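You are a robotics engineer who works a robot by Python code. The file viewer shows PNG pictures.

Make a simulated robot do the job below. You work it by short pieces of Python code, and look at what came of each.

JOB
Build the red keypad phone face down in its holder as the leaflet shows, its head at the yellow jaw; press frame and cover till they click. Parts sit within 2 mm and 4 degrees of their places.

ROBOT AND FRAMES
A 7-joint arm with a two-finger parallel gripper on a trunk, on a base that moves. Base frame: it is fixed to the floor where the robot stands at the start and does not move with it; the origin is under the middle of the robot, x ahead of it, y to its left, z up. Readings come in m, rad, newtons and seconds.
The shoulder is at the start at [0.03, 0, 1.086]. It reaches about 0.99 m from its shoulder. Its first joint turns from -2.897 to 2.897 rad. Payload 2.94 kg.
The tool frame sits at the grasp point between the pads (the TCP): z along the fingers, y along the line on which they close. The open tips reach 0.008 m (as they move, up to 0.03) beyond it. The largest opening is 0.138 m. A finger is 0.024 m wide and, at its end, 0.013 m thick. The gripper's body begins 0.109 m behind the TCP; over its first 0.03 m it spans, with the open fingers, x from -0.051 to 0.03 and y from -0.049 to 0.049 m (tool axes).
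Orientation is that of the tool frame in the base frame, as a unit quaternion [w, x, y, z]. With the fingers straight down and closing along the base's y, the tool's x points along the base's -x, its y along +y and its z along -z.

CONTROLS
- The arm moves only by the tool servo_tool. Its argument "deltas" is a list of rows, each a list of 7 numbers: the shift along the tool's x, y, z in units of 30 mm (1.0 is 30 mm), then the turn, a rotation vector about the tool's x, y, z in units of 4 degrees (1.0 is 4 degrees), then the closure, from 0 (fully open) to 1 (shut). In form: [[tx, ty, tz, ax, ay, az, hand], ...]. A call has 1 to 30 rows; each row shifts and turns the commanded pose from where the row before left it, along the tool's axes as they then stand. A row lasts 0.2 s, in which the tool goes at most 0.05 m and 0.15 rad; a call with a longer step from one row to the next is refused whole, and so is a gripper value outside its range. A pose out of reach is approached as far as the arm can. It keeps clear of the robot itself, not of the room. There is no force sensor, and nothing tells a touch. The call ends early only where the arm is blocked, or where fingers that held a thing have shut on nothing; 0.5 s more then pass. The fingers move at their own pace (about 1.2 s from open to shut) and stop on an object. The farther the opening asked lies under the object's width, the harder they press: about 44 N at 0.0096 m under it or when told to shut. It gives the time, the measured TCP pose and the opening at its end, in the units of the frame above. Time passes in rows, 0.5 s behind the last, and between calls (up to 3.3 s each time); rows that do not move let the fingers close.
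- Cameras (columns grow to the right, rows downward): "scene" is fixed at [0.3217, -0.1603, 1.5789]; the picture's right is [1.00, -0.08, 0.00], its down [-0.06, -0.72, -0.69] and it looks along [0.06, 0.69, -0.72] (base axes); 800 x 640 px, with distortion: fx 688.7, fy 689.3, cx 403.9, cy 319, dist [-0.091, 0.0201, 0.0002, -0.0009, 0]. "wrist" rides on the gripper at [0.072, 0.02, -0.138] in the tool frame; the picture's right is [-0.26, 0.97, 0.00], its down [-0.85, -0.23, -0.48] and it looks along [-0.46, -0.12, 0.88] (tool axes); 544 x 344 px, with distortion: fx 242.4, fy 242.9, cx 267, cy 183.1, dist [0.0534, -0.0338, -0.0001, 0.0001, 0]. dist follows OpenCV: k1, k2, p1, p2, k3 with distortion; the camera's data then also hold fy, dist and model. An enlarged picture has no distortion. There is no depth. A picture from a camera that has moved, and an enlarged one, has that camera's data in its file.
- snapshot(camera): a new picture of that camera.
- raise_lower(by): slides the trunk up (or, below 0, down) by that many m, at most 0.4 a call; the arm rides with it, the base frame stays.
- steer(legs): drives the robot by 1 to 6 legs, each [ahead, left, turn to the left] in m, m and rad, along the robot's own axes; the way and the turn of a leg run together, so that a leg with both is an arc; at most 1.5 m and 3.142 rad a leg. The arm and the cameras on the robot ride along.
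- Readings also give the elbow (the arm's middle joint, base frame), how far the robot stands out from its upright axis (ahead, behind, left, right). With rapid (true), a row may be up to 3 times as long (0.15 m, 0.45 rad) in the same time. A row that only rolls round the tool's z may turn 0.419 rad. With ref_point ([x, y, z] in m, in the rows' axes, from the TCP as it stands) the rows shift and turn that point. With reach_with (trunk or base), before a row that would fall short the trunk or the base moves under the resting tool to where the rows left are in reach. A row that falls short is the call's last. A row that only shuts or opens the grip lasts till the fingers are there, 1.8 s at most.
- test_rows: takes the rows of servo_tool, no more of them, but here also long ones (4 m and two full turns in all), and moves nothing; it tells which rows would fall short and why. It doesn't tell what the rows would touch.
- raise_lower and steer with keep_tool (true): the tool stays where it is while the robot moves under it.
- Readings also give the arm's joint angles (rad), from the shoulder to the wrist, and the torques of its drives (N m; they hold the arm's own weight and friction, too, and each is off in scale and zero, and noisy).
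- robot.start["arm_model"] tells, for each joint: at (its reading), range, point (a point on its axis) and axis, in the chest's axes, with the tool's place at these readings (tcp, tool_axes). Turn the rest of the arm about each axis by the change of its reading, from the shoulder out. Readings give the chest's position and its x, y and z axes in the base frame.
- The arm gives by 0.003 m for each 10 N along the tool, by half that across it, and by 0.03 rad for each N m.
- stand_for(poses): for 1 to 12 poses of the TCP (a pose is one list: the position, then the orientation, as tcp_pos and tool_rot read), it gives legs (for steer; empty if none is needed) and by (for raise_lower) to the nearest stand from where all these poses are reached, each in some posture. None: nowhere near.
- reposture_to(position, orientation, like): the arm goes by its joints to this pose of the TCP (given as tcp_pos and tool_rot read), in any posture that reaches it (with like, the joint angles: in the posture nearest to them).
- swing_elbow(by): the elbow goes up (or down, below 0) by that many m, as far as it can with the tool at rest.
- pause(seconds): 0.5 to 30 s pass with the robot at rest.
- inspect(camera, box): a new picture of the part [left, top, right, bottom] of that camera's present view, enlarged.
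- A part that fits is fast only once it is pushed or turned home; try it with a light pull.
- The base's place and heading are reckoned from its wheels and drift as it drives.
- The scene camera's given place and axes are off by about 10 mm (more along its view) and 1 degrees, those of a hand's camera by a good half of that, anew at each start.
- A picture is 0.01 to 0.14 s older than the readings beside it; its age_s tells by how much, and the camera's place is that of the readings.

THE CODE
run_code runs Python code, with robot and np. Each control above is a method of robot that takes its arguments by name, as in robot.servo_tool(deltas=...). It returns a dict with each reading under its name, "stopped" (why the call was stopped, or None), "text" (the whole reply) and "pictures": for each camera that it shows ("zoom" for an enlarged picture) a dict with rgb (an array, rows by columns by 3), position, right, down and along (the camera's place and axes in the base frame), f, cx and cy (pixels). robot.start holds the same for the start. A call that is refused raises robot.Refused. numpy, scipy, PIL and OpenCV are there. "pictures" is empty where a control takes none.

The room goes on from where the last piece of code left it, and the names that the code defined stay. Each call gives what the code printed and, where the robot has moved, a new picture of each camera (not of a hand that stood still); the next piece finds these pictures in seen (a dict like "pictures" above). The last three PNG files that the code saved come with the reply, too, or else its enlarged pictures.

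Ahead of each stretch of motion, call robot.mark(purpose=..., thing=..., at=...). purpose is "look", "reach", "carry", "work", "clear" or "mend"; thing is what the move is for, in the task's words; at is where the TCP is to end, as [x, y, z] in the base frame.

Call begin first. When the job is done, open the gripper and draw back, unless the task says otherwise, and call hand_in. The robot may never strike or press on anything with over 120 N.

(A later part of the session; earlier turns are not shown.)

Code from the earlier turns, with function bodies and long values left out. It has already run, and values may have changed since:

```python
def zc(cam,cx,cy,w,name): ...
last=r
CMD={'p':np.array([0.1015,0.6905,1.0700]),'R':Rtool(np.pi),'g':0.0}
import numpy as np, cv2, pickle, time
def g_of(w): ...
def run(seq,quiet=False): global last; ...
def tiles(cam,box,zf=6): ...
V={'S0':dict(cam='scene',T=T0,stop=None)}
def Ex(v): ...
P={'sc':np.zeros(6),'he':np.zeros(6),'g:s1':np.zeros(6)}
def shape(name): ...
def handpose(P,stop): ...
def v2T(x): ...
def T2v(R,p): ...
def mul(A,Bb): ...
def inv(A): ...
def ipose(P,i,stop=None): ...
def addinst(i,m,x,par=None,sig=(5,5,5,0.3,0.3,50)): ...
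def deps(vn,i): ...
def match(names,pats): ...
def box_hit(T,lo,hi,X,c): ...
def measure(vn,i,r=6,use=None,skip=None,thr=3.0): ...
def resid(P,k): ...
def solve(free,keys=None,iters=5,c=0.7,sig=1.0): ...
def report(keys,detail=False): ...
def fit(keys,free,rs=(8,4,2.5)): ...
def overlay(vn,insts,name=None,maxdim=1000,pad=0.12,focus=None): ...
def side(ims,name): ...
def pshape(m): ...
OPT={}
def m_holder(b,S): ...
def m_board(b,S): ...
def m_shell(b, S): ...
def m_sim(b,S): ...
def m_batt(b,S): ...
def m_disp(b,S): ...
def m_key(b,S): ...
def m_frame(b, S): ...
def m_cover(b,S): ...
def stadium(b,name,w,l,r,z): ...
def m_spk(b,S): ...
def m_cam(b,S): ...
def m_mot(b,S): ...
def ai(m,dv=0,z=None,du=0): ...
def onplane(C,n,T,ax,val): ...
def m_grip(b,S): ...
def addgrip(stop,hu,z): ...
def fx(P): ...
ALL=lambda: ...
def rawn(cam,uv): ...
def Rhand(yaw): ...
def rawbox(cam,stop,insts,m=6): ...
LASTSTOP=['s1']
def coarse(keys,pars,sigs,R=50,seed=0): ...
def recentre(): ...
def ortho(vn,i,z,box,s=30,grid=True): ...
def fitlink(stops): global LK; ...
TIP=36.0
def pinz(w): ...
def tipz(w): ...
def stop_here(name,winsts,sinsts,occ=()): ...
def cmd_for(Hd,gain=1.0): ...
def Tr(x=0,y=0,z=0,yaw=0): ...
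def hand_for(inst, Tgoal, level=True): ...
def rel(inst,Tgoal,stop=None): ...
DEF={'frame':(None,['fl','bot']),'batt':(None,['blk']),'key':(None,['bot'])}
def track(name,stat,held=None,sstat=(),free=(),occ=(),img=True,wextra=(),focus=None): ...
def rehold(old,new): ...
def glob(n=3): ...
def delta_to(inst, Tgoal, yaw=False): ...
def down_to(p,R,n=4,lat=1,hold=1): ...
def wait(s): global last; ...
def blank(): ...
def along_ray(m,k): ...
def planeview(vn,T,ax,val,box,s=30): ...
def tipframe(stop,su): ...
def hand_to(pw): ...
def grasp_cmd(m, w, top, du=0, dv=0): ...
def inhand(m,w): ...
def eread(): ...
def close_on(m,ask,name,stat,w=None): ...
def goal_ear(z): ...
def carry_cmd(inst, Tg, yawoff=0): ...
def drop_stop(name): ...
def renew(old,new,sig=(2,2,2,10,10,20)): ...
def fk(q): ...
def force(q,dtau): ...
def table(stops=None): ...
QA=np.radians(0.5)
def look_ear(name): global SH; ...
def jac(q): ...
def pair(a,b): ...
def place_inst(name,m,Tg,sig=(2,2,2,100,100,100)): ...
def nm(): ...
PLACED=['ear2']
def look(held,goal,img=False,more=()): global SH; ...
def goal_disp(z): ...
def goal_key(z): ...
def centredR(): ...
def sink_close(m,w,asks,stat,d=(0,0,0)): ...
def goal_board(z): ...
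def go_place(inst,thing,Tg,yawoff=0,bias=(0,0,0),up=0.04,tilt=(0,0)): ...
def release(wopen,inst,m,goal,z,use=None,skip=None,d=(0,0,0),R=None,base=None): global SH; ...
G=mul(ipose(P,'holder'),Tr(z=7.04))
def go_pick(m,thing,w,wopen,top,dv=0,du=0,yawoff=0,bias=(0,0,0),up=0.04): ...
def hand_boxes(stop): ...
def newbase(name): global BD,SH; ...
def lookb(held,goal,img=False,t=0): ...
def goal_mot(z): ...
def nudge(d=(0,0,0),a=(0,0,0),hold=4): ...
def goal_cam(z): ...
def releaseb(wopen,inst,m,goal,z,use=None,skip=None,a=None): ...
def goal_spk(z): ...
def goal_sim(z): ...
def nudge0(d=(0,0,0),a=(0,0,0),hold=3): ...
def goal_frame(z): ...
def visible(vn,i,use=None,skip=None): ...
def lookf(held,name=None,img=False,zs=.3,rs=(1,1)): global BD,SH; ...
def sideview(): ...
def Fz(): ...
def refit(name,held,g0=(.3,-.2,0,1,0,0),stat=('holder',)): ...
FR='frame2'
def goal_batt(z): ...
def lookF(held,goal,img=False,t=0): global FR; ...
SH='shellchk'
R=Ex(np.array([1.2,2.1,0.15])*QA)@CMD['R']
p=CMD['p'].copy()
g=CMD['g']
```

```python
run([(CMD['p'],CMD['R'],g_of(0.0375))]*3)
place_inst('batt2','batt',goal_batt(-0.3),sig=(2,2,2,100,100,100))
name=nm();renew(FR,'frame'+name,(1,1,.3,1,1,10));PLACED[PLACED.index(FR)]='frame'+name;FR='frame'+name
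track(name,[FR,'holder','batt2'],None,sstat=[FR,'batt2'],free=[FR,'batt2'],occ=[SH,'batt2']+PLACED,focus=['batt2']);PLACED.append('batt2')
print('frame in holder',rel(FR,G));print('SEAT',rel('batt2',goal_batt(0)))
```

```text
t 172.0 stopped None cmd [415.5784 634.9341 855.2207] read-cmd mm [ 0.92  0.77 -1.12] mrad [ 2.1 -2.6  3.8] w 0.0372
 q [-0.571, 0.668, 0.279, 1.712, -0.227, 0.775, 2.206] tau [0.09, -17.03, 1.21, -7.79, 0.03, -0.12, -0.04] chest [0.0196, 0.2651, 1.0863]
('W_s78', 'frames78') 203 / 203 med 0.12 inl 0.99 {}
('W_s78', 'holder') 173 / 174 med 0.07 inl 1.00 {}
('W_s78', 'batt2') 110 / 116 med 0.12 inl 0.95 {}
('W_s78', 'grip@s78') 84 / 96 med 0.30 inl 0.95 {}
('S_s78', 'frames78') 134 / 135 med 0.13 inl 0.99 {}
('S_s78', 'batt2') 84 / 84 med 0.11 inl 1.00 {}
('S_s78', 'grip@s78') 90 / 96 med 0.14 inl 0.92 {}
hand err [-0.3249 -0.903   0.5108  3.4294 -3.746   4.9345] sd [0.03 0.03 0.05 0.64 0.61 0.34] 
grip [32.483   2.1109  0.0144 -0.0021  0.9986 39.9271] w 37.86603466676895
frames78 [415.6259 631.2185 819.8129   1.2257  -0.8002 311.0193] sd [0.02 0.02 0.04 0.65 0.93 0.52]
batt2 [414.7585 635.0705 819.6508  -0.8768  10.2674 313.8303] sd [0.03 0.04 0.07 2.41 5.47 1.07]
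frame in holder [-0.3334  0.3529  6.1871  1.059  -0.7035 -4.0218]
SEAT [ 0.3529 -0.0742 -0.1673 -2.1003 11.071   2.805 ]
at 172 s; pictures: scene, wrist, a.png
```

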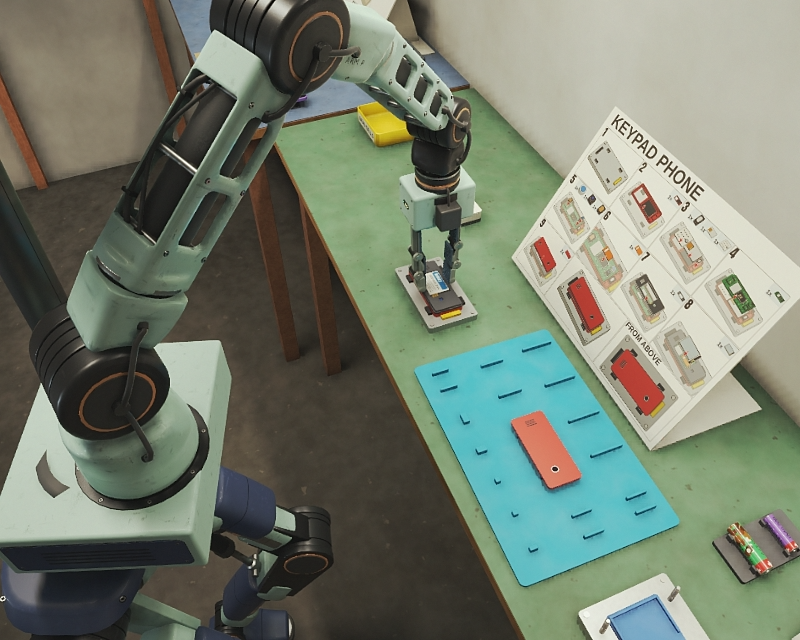

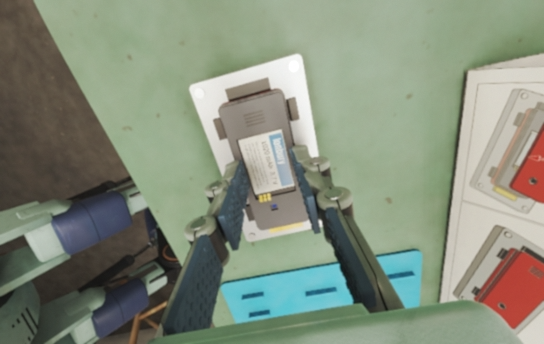

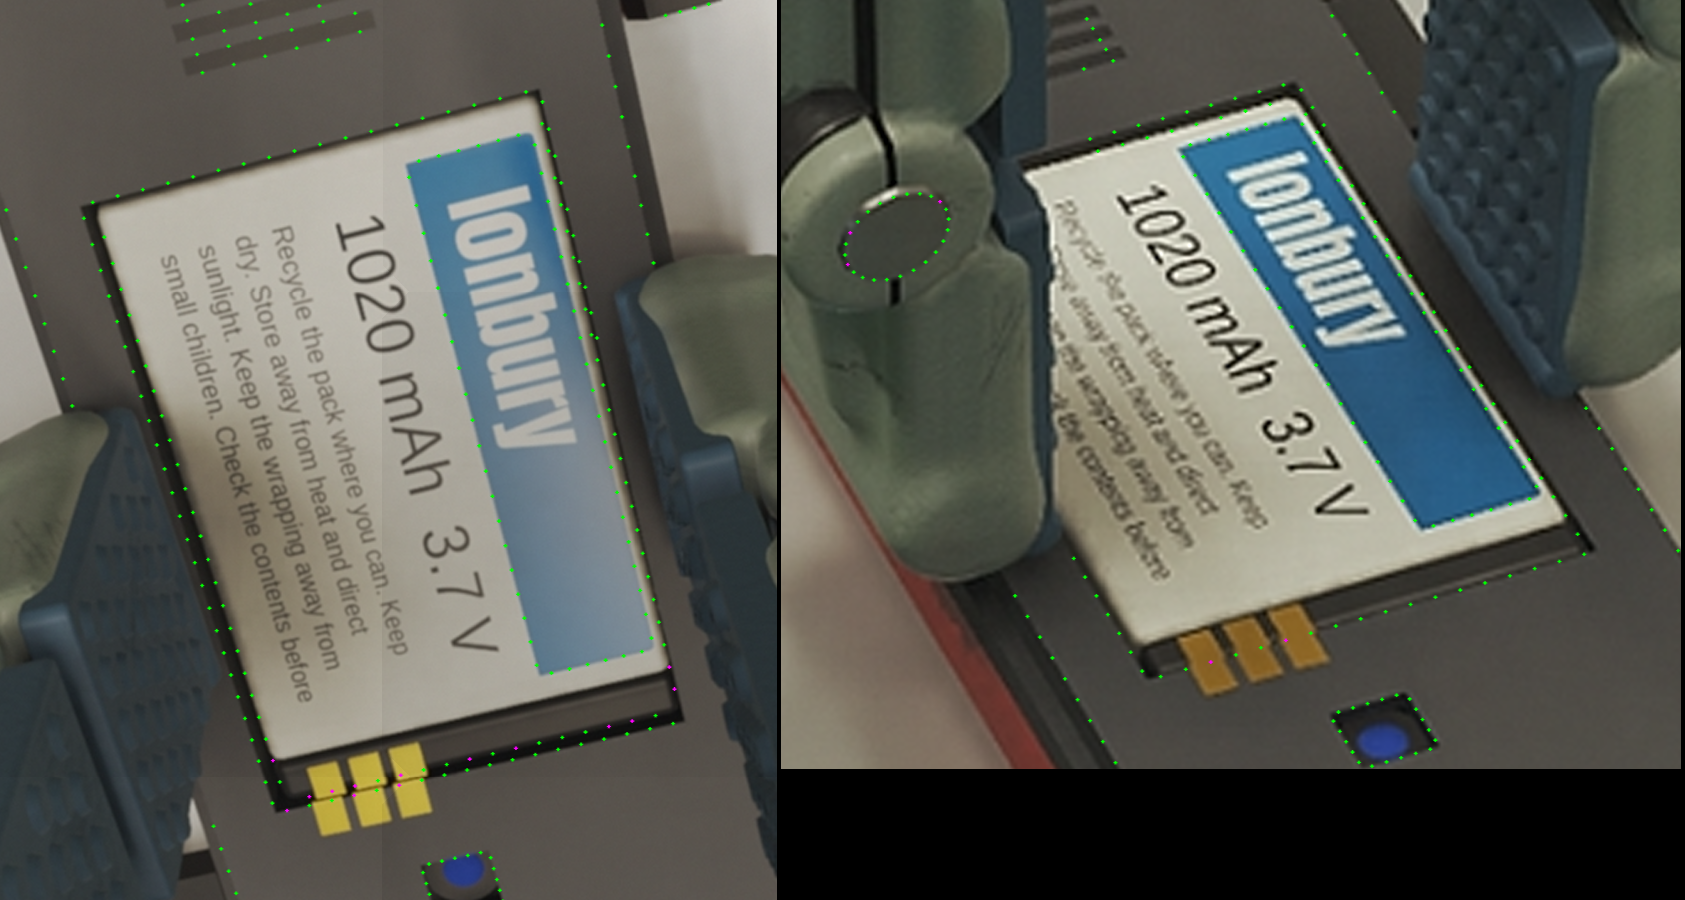

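```python
go_pick('cover','cover',48.9,56,3.0,bias=(0.0,0.5,0.4))
track(nm(),['cover'],None,sstat=['cover'],img=True,focus=['cover']);print(inhand('cover',48.9));table([LASTSTOP[0]])
zc('scene',435,288,80,'b.png')
```

```text
22
t 176.5 stopped None cmd [532.5363 317.6302 840.609 ] read-cmd mm [1.26 2.07 1.19] mrad [ 1.3 -2.   4.6] w 0.0564
 q [0.066, 0.63, 0.218, 1.827, -0.194, 0.702, 1.539] tau [0.19, -16.8, 0.69, -7.37, -0.02, -0.09, -0.04] chest [0.0204, 0.2658, 1.0869]
('W_s79', 'cover') 208 / 208 med 0.17 inl 0.96 {}
('W_s79', 'grip@s79') 95 / 96 med 0.25 inl 0.95 {}
('S_s79', 'cover') 147 / 148 med 0.18 inl 1.00 {}
('S_s79', 'grip@s79') 96 / 96 med 0.20 inl 0.98 {}
hand err [ 0.1756  0.5061  0.9646  2.3993 -3.188   2.2993] sd [0.03 0.02 0.08 1.14 0.74 0.38] 
grip [41.981   2.61   -0.0002  0.0062  1.0287 39.8851] w 56.862089765226024
[-0.2661 -0.0152  2.436  -1.7156  3.0925 -1.101 ]
 s79 cmd [532.54 317.63 840.61] [  0.5   0.7 289.2] act [532.71 318.14 841.57] [  1.9  -3.1 291.5] | camrd [-6.6  4.5 -6.9] fk-vis [ 1.   -1.14 -1.26] [ 0.8  0.7 -0.3] [0.0204, 0.2658, 1.0869]
at 177 s; pictures: scene, wrist, a.png, b.png
```

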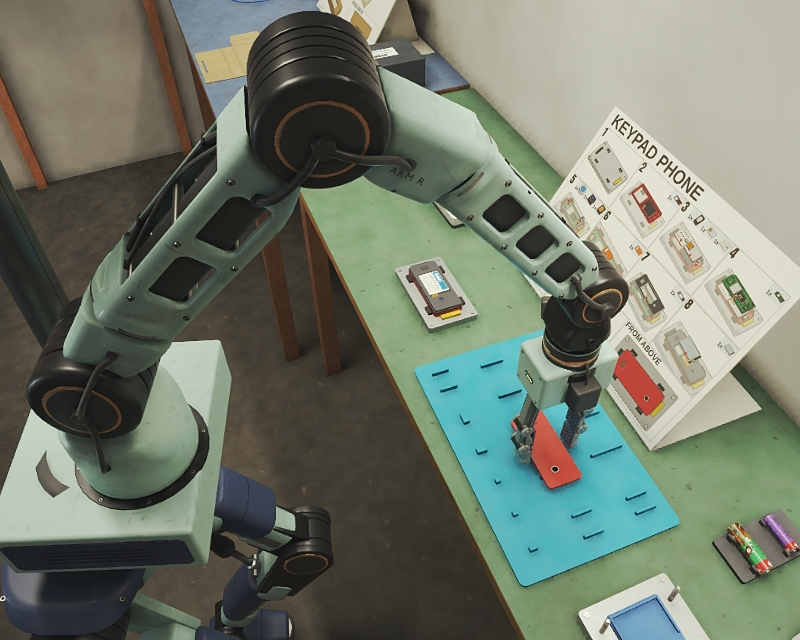

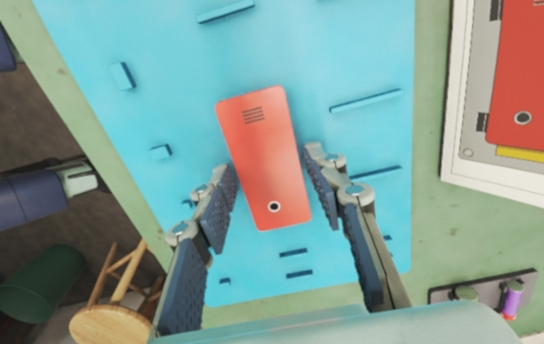

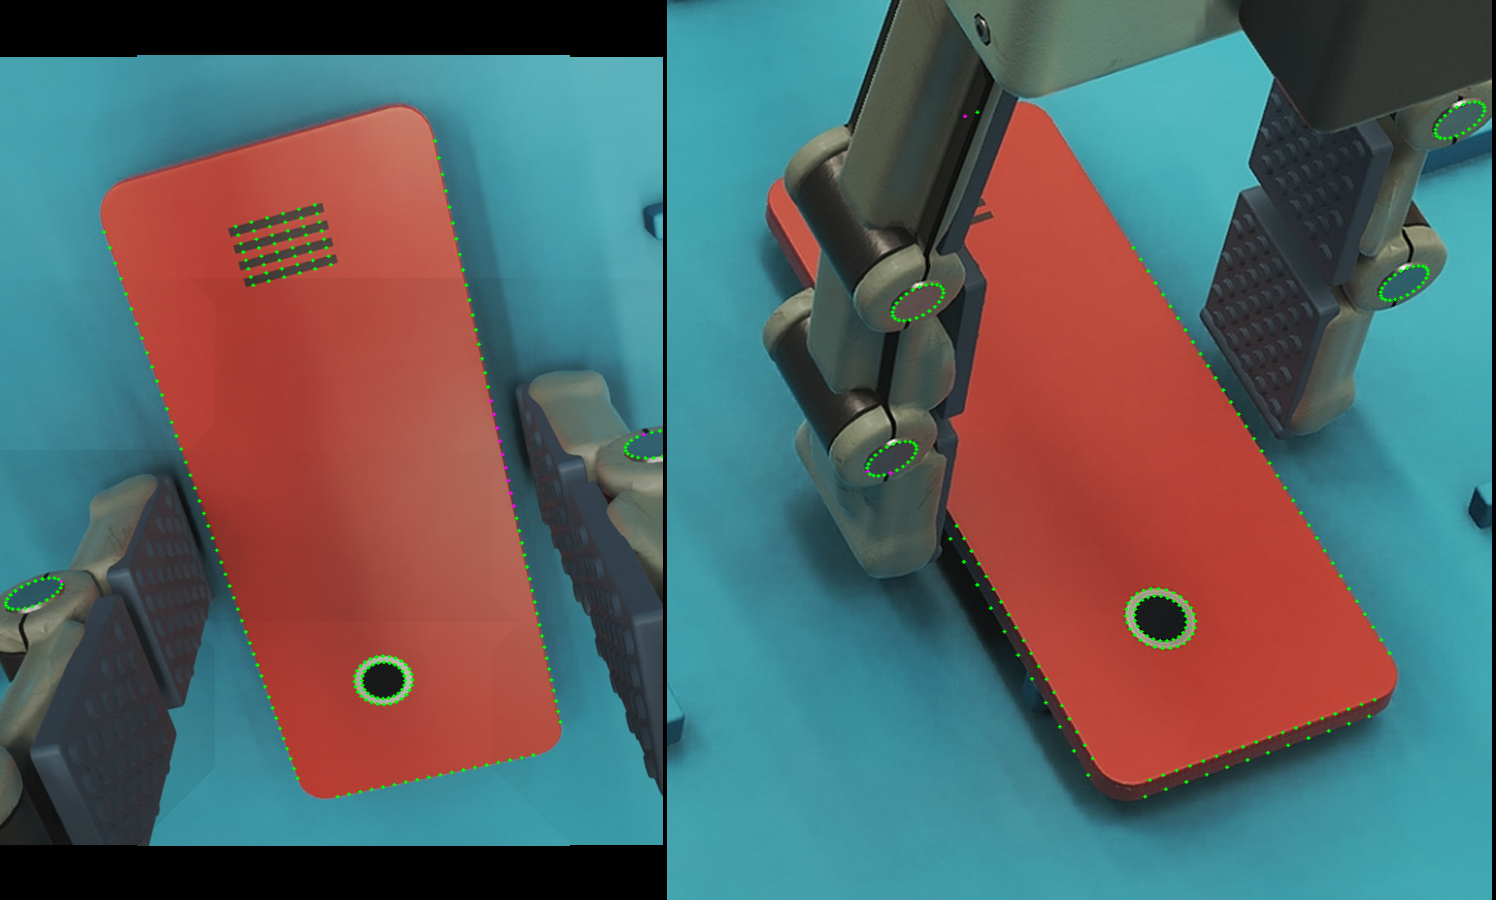

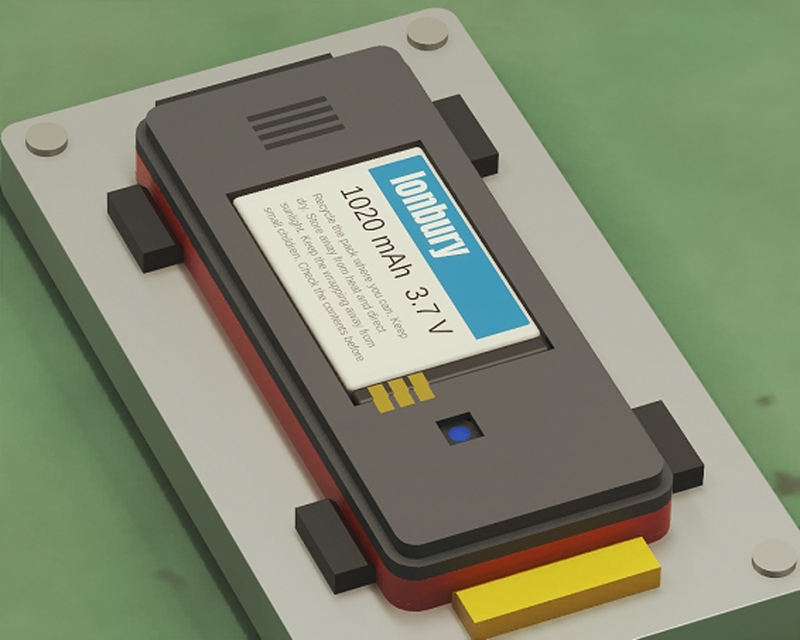

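```python
name=LASTSTOP[0]
V['S_chk2']=dict(cam='scene',stop=name,occ=[SH]+PLACED,T=tiles('scene',rawbox('scene',name,[FR,'holder'],6)))
old=FR;renew(FR,'framechk',(1,1,.005,.1,.1,10));PLACED[PLACED.index(FR)]='framechk';FR='framechk';V['S_chk2']['occ']=[SH]+PLACED
ks=[('S_chk2',FR),('S_chk2','holder')];OPT[ks[0]]=DEF['frame']
if 'holder' in DEF: OPT[ks[1]]=DEF['holder']
fit(ks,['p:'+FR],rs=(5,3,2));report(ks);print(rel(old,G),rel(FR,G))
ks=sink_close('cover',48.9,[52.1,48.8,43.0],[])
```

```text
('S_chk2', 'framechk') 275 / 277 med 0.19 inl 0.94 {'win.L': -1.4}
('S_chk2', 'holder') 288 / 296 med 0.20 inl 1.00 {}
[-0.3334  0.3529  6.1871  1.059  -0.7035 -4.0218] [-0.2195  0.3969  6.1871  1.0485 -0.7068 -3.5152]
t 178.0 stopped None cmd [532.5363 317.6302 840.609 ] read-cmd mm [ 1.86 -0.73  0.59] mrad [-1.  -2.4  3.5] w 0.0486
 q [0.068, 0.63, 0.218, 1.829, -0.194, 0.702, 1.538] tau [0.21, -16.52, 0.78, -7.58, -0.01, -0.08, -0.03] chest [0.0204, 0.2658, 1.0869]
('W_s80', 'cover@h') 183 / 183 med 0.12 inl 1.00 {}
('W_s80', 'grip@s80') 96 / 96 med 0.24 inl 0.98 {}
('S_s80', 'cover@h') 135 / 135 med 0.12 inl 1.00 {}
('S_s80', 'grip@s80') 96 / 96 med 0.18 inl 1.00 {}
hand err [ 0.1659 -0.4112  0.8076 -0.6958 -0.6245  1.385 ] sd [0.13 0.28 0.44 1.28 0.95 0.83] 
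grip [37.975   2.1845  0.0031  0.0169  0.9892 39.9325] w 48.84995638414525
cover@h [  0.0548   0.9086 -31.4715  -2.3319   4.7978  -0.9339] sd [0.02 0.03 0.09 1.29 2.75 0.41]
in hand [ 0.0548  0.9086  2.3812 -2.3319  4.7978 -0.9339]
moved [ 0.039   0.0377 -0.2095 -0.9445  1.988   0.3536]
at 178 s; pictures: scene, wrist, a.png
```

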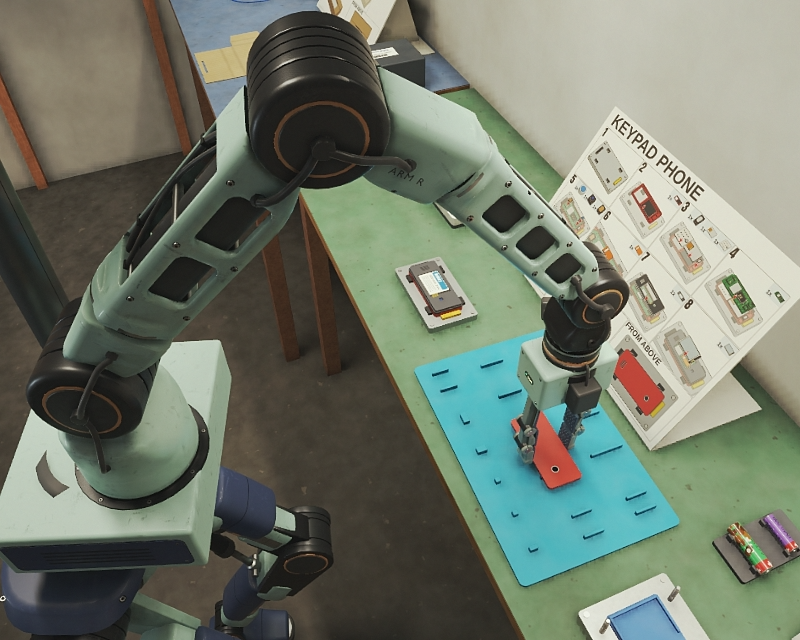

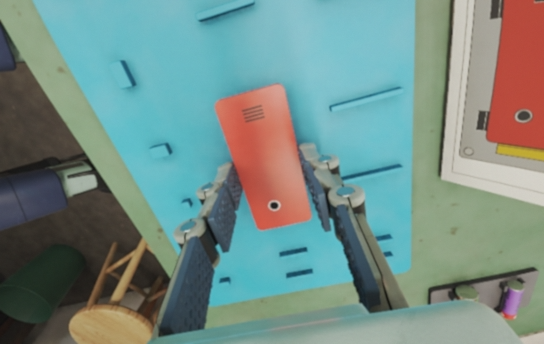

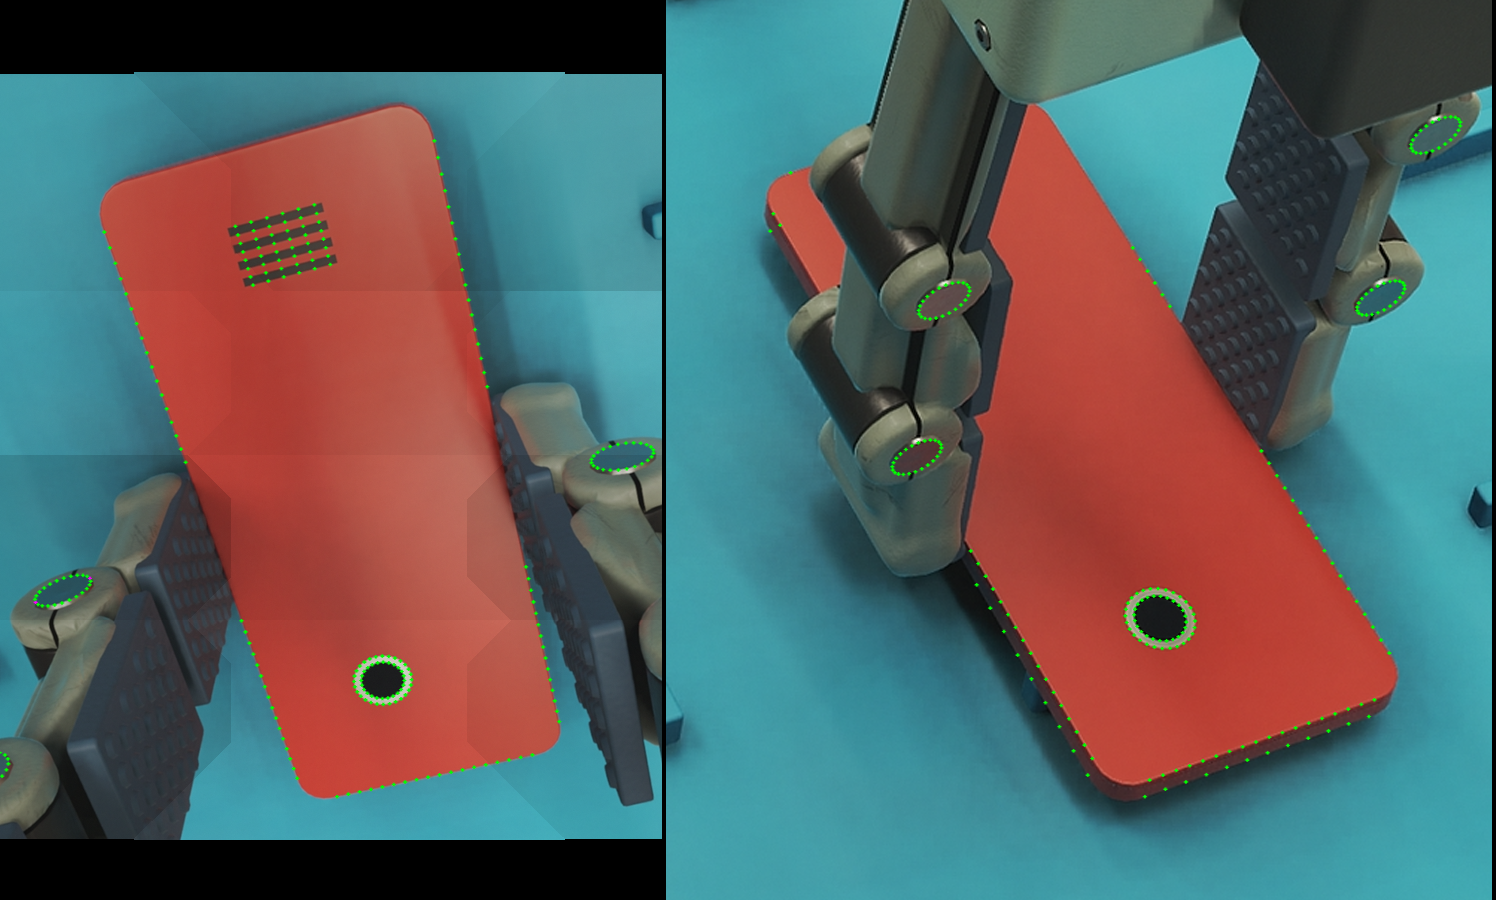

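```python
P['p:framechk']=(P['p:framechk']+2*P['p:frames78'])/3
def goal_cover(z): return mul(ipose(P,FR),Tr(0,0,z))
def lookc(held,img=False,g0=None):
    if g0 is not None:
        keep=P['g:'+LASTSTOP[0]].copy();prev=LASTSTOP[0];P['g:'+prev]=np.array(g0,float)
    name=nm();track(name,['holder'],held,sstat=[],occ=[SH]+PLACED,img=img,focus=[held])
    if g0 is not None: P['g:'+prev]=keep
    x=rel(held,goal_cover(0));b=v2T(x)[0]@[0,0,-4.6]+x[:3]
    print('REL',x,'bottom',b.round(2),'need (world)',(ipose(P,FR)[0]@-b)[:2].round(2),'in hand',inhand(held,48.9).round(2));table([name])
    T=goal_cover(0);vn='S_'+name
    side([planeview(vn,T,1,-56.95,(-28,-15,28,8),s=16),planeview(vn,T,0,-24.48,(-60,-15,-10,8),s=16)],'b.png')
go_place('cover@h','cover',goal_cover(6.2),bias=(0.0,-0.4,0.3))
addinst('cover@h2','cover',P['p:cover@h'],par='hand',sig=(.5,.5,.5,15,15,5))
lookc('cover@h2',img=True)
```

```text
22
t 182.5 stopped None cmd [415.881  630.7537 857.1844] read-cmd mm [ 0.82  0.55 -0.18] mrad [ 4.5 -4.3 -0.6] w 0.0486
 q [-0.576, 0.665, 0.276, 1.707, -0.236, 0.796, 2.222] tau [0.24, -17.4, 1.22, -8.19, -0.01, -0.07, -0.03] chest [0.018, 0.2663, 1.0844]
('W_s81', 'holder') 170 / 171 med 0.10 inl 1.00 {}
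('W_s81', 'cover@h2') 183 / 183 med 0.15 inl 1.00 {}
('W_s81', 'grip@s81') 89 / 96 med 0.22 inl 0.93 {}
('S_s81', 'cover@h2') 174 / 174 med 0.20 inl 0.99 {}
('S_s81', 'grip@s81') 96 / 96 med 0.13 inl 0.93 {}
hand err [ 0.3376 -0.3902  0.8654  5.8763 -4.4054 -0.9324] sd [0.03 0.03 0.05 0.65 0.55 0.29] 
grip [37.987   2.1692 -0.0025  0.0177  0.9685 39.9503] w 48.874023348408265
cover@h2 [  0.0322   0.9231 -31.5278  -2.59     4.9307  -0.7591] sd [0.02 0.02 0.05 0.86 2.84 0.42]
REL [ 0.472   0.0716  6.7141  0.9747  0.4161 -2.8841] bottom [0.47 0.08 2.11] need (world) [-0.42 -0.21] in hand [ 0.03  0.92  2.32 -2.59  4.93 -0.76]
 s81 cmd [415.88 630.75 857.18] [  0.5   0.7 310. ] act [416.22 630.36 858.05] [  4.8  -5.3 309.1] | camrd [-9.9  2.2 -6.1] fk-vis [ 0.13 -0.47 -0.9 ] [-1.8  0.9 -0.5] [0.018, 0.2663, 1.0844]
at 183 s; pictures: scene, wrist, a.png, b.png
```

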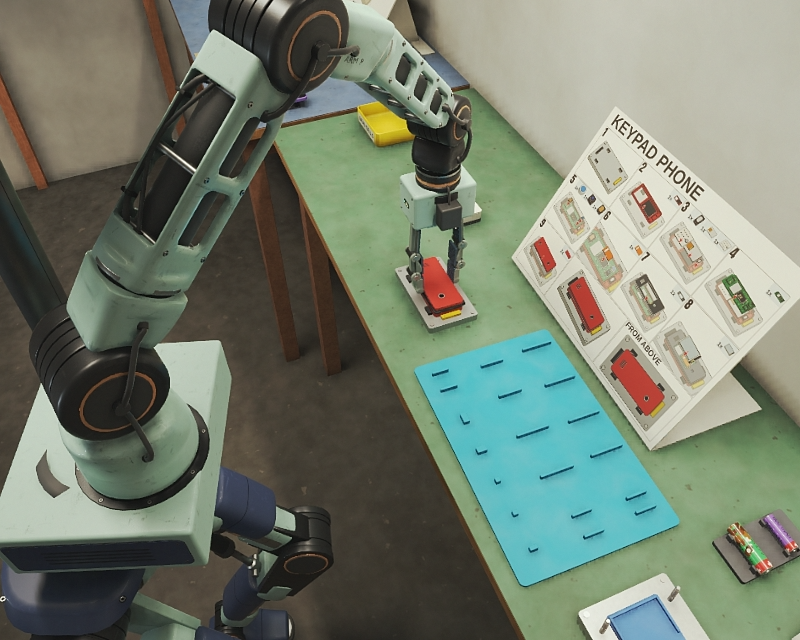

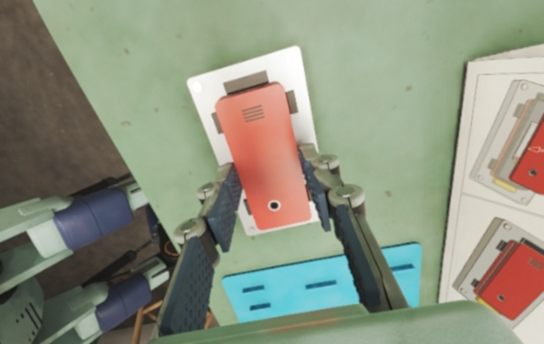

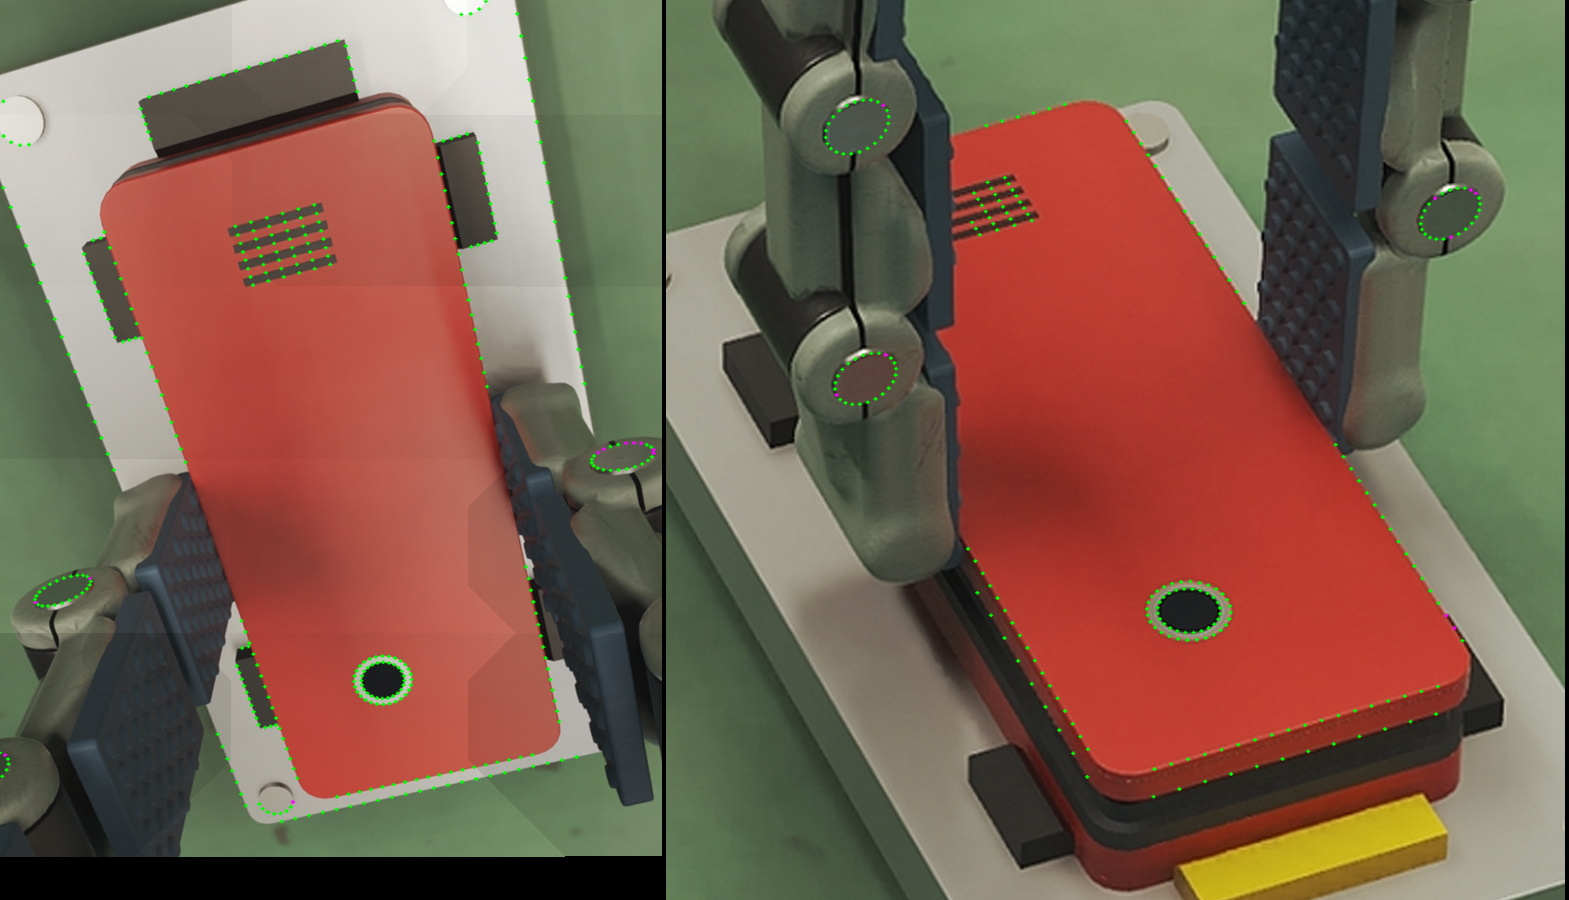

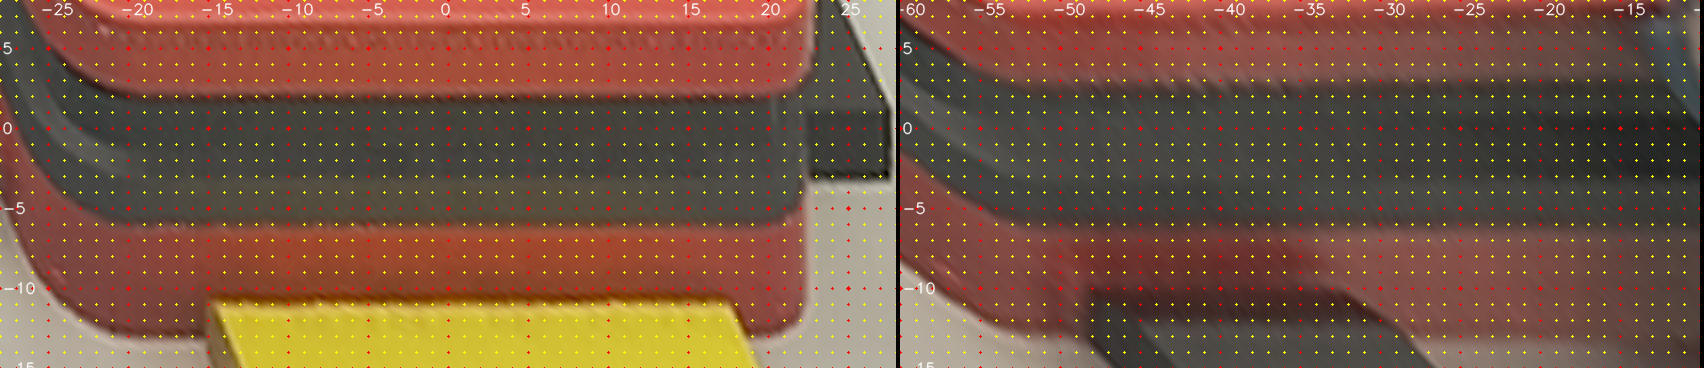

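```python
nudge((0.1,0,-0.8),(0,2,0))
lookc('cover@h2');t0=np.array(last['joint torques'])
```

```text
t 183.6 stopped None cmd [415.981  630.7537 856.3844] read-cmd mm [1.02 0.85 0.22] mrad [ 1.8 -1.6  3.2] w 0.0486
 q [-0.564, 0.675, 0.283, 1.693, -0.222, 0.812, 2.204] tau [0.19, -17.38, 1.18, -7.94, -0.01, -0.07, -0.05] chest [0.018, 0.2663, 1.0844]
('W_s82', 'holder') 195 / 196 med 0.13 inl 1.00 {}
('W_s82', 'cover@h2') 183 / 183 med 0.14 inl 1.00 {}
('W_s82', 'grip@s82') 89 / 96 med 0.23 inl 0.94 {}
('S_s82', 'cover@h2') 170 / 170 med 0.15 inl 1.00 {}
('S_s82', 'grip@s82') 96 / 96 med 0.16 inl 0.95 {}
hand err [ 0.7156 -0.0112  1.2854  4.3173 -1.0709  1.3275] sd [0.03 0.03 0.04 0.6  0.55 0.29] 
grip [37.9865  2.167  -0.0027  0.0177  0.9743 39.9427] w 48.87304693667418
cover@h2 [  0.0385   0.9213 -31.4908  -2.3427   3.6742  -0.768 ] sd [0.01 0.01 0.03 0.56 1.94 0.3 ]
REL [ 0.5292  0.4977  6.3793  7.9773 15.6822 -2.7438] bottom [0.46 0.53 1.78] need (world) [-0.27 -0.65] in hand [ 0.04  0.92  2.36 -2.34  3.67 -0.77]
 s82 cmd [415.98 630.75 856.38] [  7.8  13.5 307.8] act [416.7  630.74 857.67] [ 11.6  11.2 309.2] | camrd [-8.9  2.6 -5.7] fk-vis [ 0.16 -0.91 -1.05] [-2.   0.3  0. ] [0.018, 0.2663, 1.0844]
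at 184 s; pictures: scene, wrist, b.png
```

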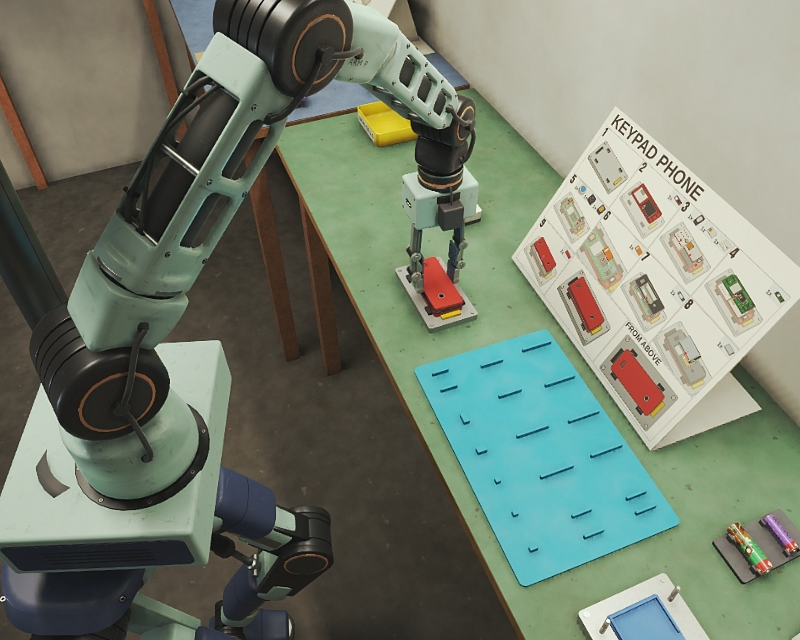

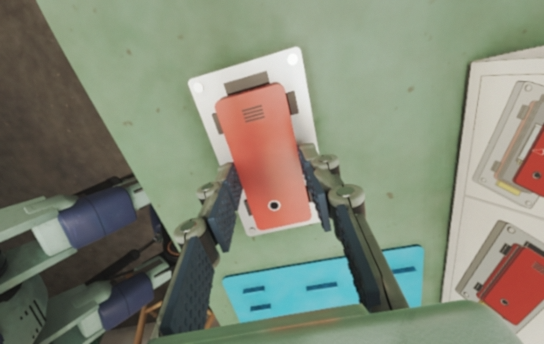

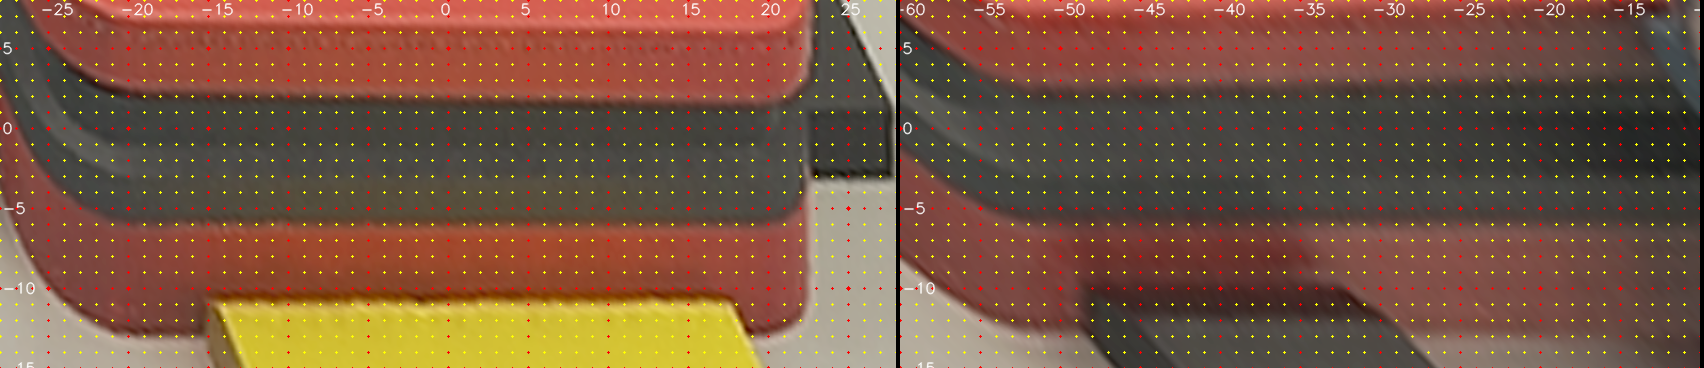

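```python
nudge0((-0.85,-0.9,0),(1.2,-3,0),hold=4)
lookc('cover@h2');print(Fz())
```

```text
t 184.7 stopped None cmd [415.131  629.8537 856.3844] read-cmd mm [-0.13 -0.35 -0.58] mrad [-0.9  1.5  3.1] w 0.0486
 q [-0.574, 0.658, 0.274, 1.724, -0.234, 0.775, 2.222] tau [0.21, -16.99, 1.02, -7.97, -0.03, -0.09, -0.06] chest [0.018, 0.2663, 1.0844]
('W_s83', 'holder') 192 / 193 med 0.11 inl 1.00 {}
('W_s83', 'cover@h2') 183 / 183 med 0.13 inl 0.94 {}
('W_s83', 'grip@s83') 91 / 96 med 0.23 inl 0.96 {}
('S_s83', 'cover@h2') 176 / 176 med 0.14 inl 0.99 {}
('S_s83', 'grip@s83') 96 / 96 med 0.14 inl 0.97 {}
hand err [-0.3805 -0.0211  1.0669  1.1938  2.4952  1.3331] sd [0.03 0.03 0.04 0.57 0.54 0.28] 
grip [37.9897  2.1771 -0.0003  0.016   0.9601 39.9441] w 48.87939782102412
cover@h2 [  0.0381   0.9198 -31.4835  -2.2197   3.3669  -0.6857] sd [0.01 0.01 0.02 0.45 1.58 0.25]
REL [-0.8542  0.2289  6.1711  8.2701 -8.4022 -2.6051] bottom [-0.82  0.27  1.57] need (world) [ 0.86 -0.  ] in hand [ 0.04  0.92  2.37 -2.22  3.37 -0.69]
 s83 cmd [415.13 629.85 856.38] [  9.8 -14.6 308. ] act [414.75 629.83 857.45] [ 11.7 -12.6 309.3] | camrd [-9.8  3.6 -6.1] fk-vis [ 0.92 -0.61 -1.01] [-0.9 -0.9 -1.7] [0.018, 0.2663, 1.0844]
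[-0.2 -0.   0.6]
at 185 s; pictures: scene, wrist, b.png
```

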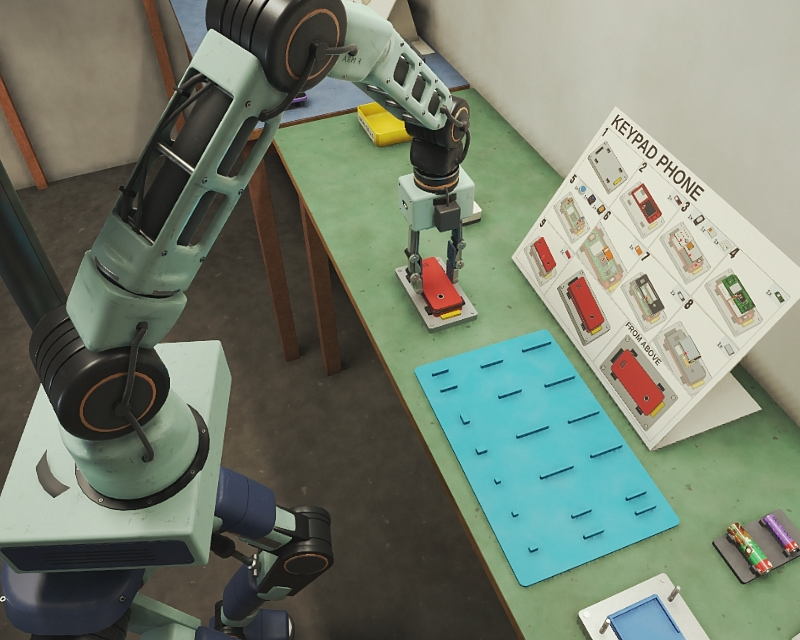

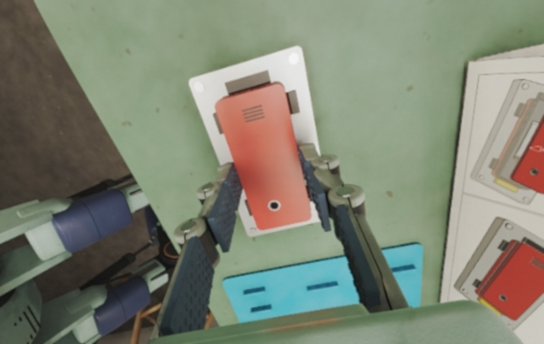

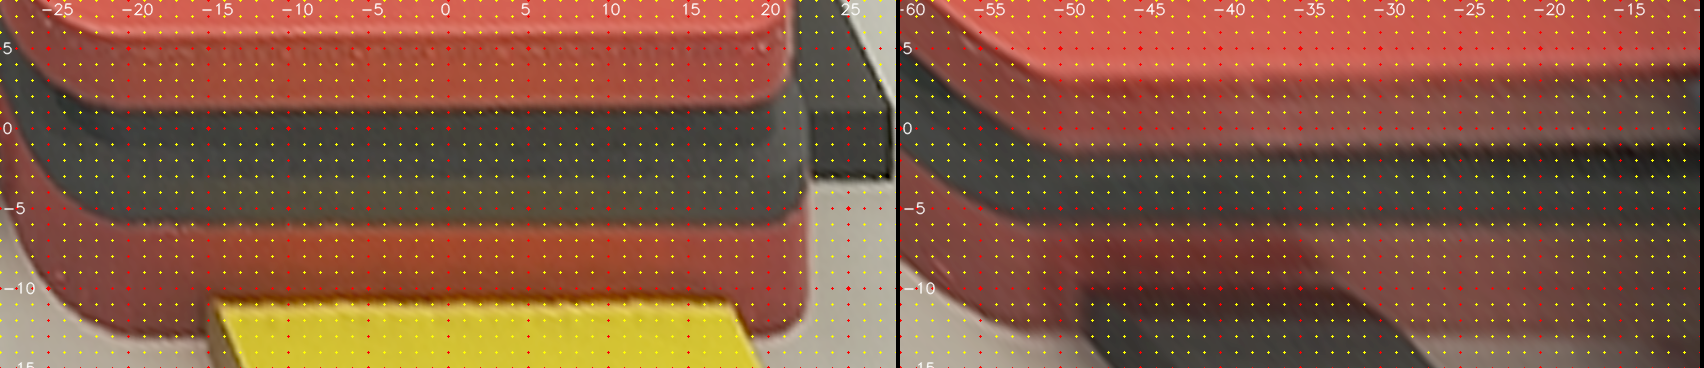

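```python
t0=np.array(last['joint torques']);p=CMD['p'].copy();R=CMD['R'];g=CMD['g']
run([(p+np.array([0.55,0,dz])/1000,R,g) for dz in (0,0,-1,-2,-3,-3,-3)])
lookc('cover@h2');print(Fz())
```

```text
t 186.2 stopped None cmd [415.681  629.8537 853.3844] read-cmd mm [ 0.22  0.15 -1.48] mrad [-0.9  1.5  3.1] w 0.0486
 q [-0.576, 0.665, 0.272, 1.723, -0.236, 0.77, 2.22] tau [0.13, -17.2, 1.08, -7.8, -0.01, -0.13, -0.05] chest [0.018, 0.2663, 1.0845]
('W_s84', 'holder') 213 / 214 med 0.13 inl 1.00 {}
('W_s84', 'cover@h2') 183 / 183 med 0.13 inl 0.99 {}
('W_s84', 'grip@s84') 90 / 96 med 0.26 inl 0.93 {}
('S_s84', 'cover@h2') 176 / 176 med 0.19 inl 1.00 {'out.F': -0.8}
('S_s84', 'grip@s84') 94 / 96 med 0.17 inl 0.99 {}
hand err [-0.1366 -0.1195  0.7935  0.9699  1.8986  1.2183] sd [0.03 0.03 0.03 0.57 0.56 0.27] 
grip [37.9785  2.1897 -0.0005  0.0181  0.9834 39.9278] w 48.85698064184445
cover@h2 [  0.0385   0.9179 -31.4847  -2.0952   3.787   -0.7774] sd [0.01 0.01 0.02 0.39 1.38 0.21]
REL [-0.115  -0.1263  2.8961  8.0013 -8.4818 -2.8042] bottom [-0.08 -0.09 -1.7 ] need (world) [0.04 0.11] in hand [ 0.04  0.92  2.37 -2.1   3.79 -0.78]
 s84 cmd [415.68 629.85 853.38] [  9.8 -14.6 308. ] act [415.54 629.73 854.18] [ 11.3 -13.1 309.2] | camrd [-9.4  4.1 -7.4] fk-vis [ 0.74 -0.81 -1.39] [-2.2  0.4  1.4] [0.018, 0.2663, 1.0845]
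[ 0.1 -0.1  0. ]
at 186 s; pictures: scene, wrist, b.png
```

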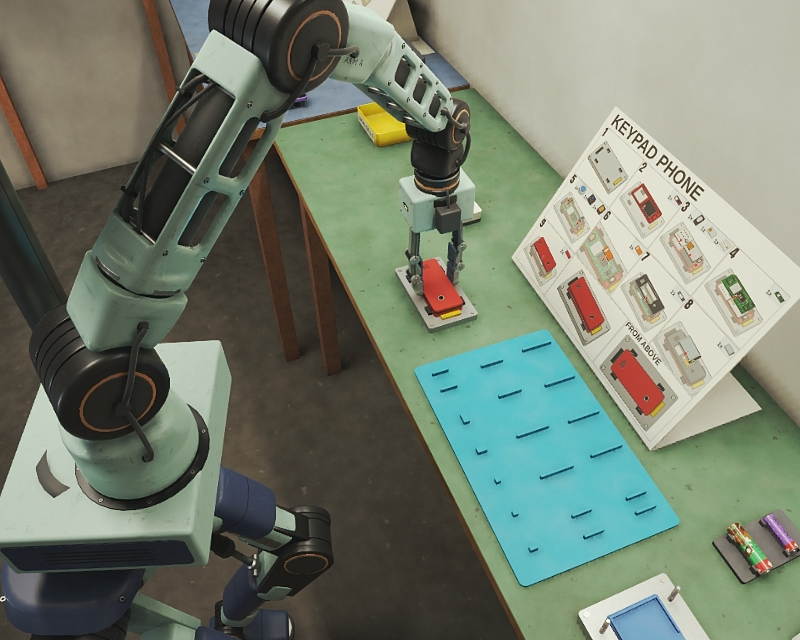

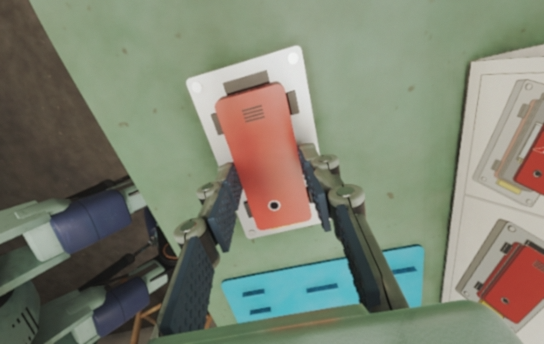

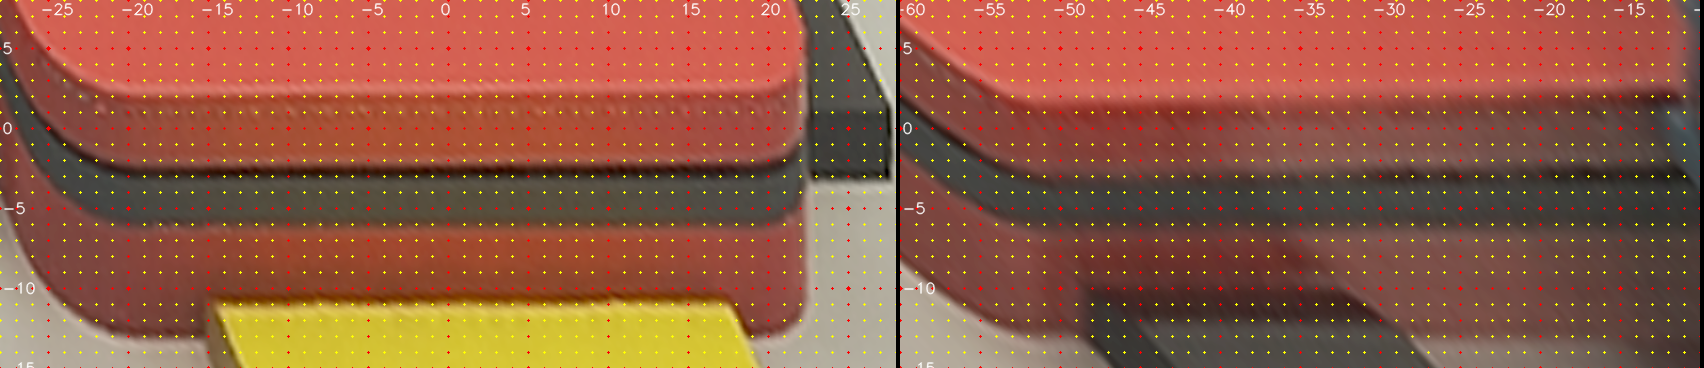

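```python
t0=np.array(last['joint torques']);p=CMD['p'].copy();R=Ex(np.array([-1.1,0.85,0])*QA)@CMD['R'];g=g_of(0.039)
robot.mark(purpose='work',thing='cover',at=[float(x) for x in p+[0,0,-0.0014]])
run([(p+np.array([0.1,0,dz])/1000,R,g) for dz in (-1,-3,-5.5,-7.5,-8.5,-8.5,-8.5)])
lookc('cover@h2',g0=(0,-0.1,7.8,1,1,1));print(Fz())
```

```text
t 187.7 stopped None cmd [415.781  629.8537 844.8844] read-cmd mm [1.22 0.65 7.42] mrad [ 0.7 -0.   0.3] w 0.0486
 q [-0.581, 0.677, 0.267, 1.707, -0.236, 0.784, 2.222] tau [0.89, -10.32, -0.21, -4.48, -0.27, -0.4, -0.08] chest [0.0188, 0.2656, 1.0869]
('W_s85', 'holder') 190 / 191 med 0.12 inl 1.00 {}
('W_s85', 'cover@h2') 183 / 183 med 0.20 inl 0.99 {}
('W_s85', 'grip@s85') 89 / 96 med 0.22 inl 0.92 {}
('S_s85', 'cover@h2') 174 / 174 med 0.26 inl 1.00 {}
('S_s85', 'grip@s85') 94 / 96 med 0.17 inl 0.97 {}
hand err [-0.0688  0.3298  7.6725  1.0678 -1.5403  0.9851] sd [0.03 0.03 0.03 0.58 0.59 0.29] 
grip [37.8279  2.1976  0.0023  0.0126  0.9698 39.897 ] w 48.55574260828541
cover@h2 [  0.0376   0.9197 -31.4926  -2.4279   3.7121  -0.7709] sd [0.01 0.01 0.02 0.37 1.31 0.19]
REL [-0.03    0.0031  1.2556 -0.1871 -1.8911 -3.0197] bottom [-0.02  0.   -3.34] need (world) [ 0.02 -0.  ] in hand [ 0.04  0.92  2.36 -2.43  3.71 -0.77]
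 s85 cmd [415.78 629.85 844.88] [  2.9  -4.6 308. ] act [415.71 630.18 852.56] [  3.5  -6.4 308.9] | camrd [-7.5  4.3 -7.3] fk-vis [ 1.58 -0.43 -1.44] [-1.5  1.2 -1.4] [0.0188, 0.2656, 1.0869]
[-1.5 -0.1 14.4]
at 188 s; pictures: scene, wrist, b.png
```

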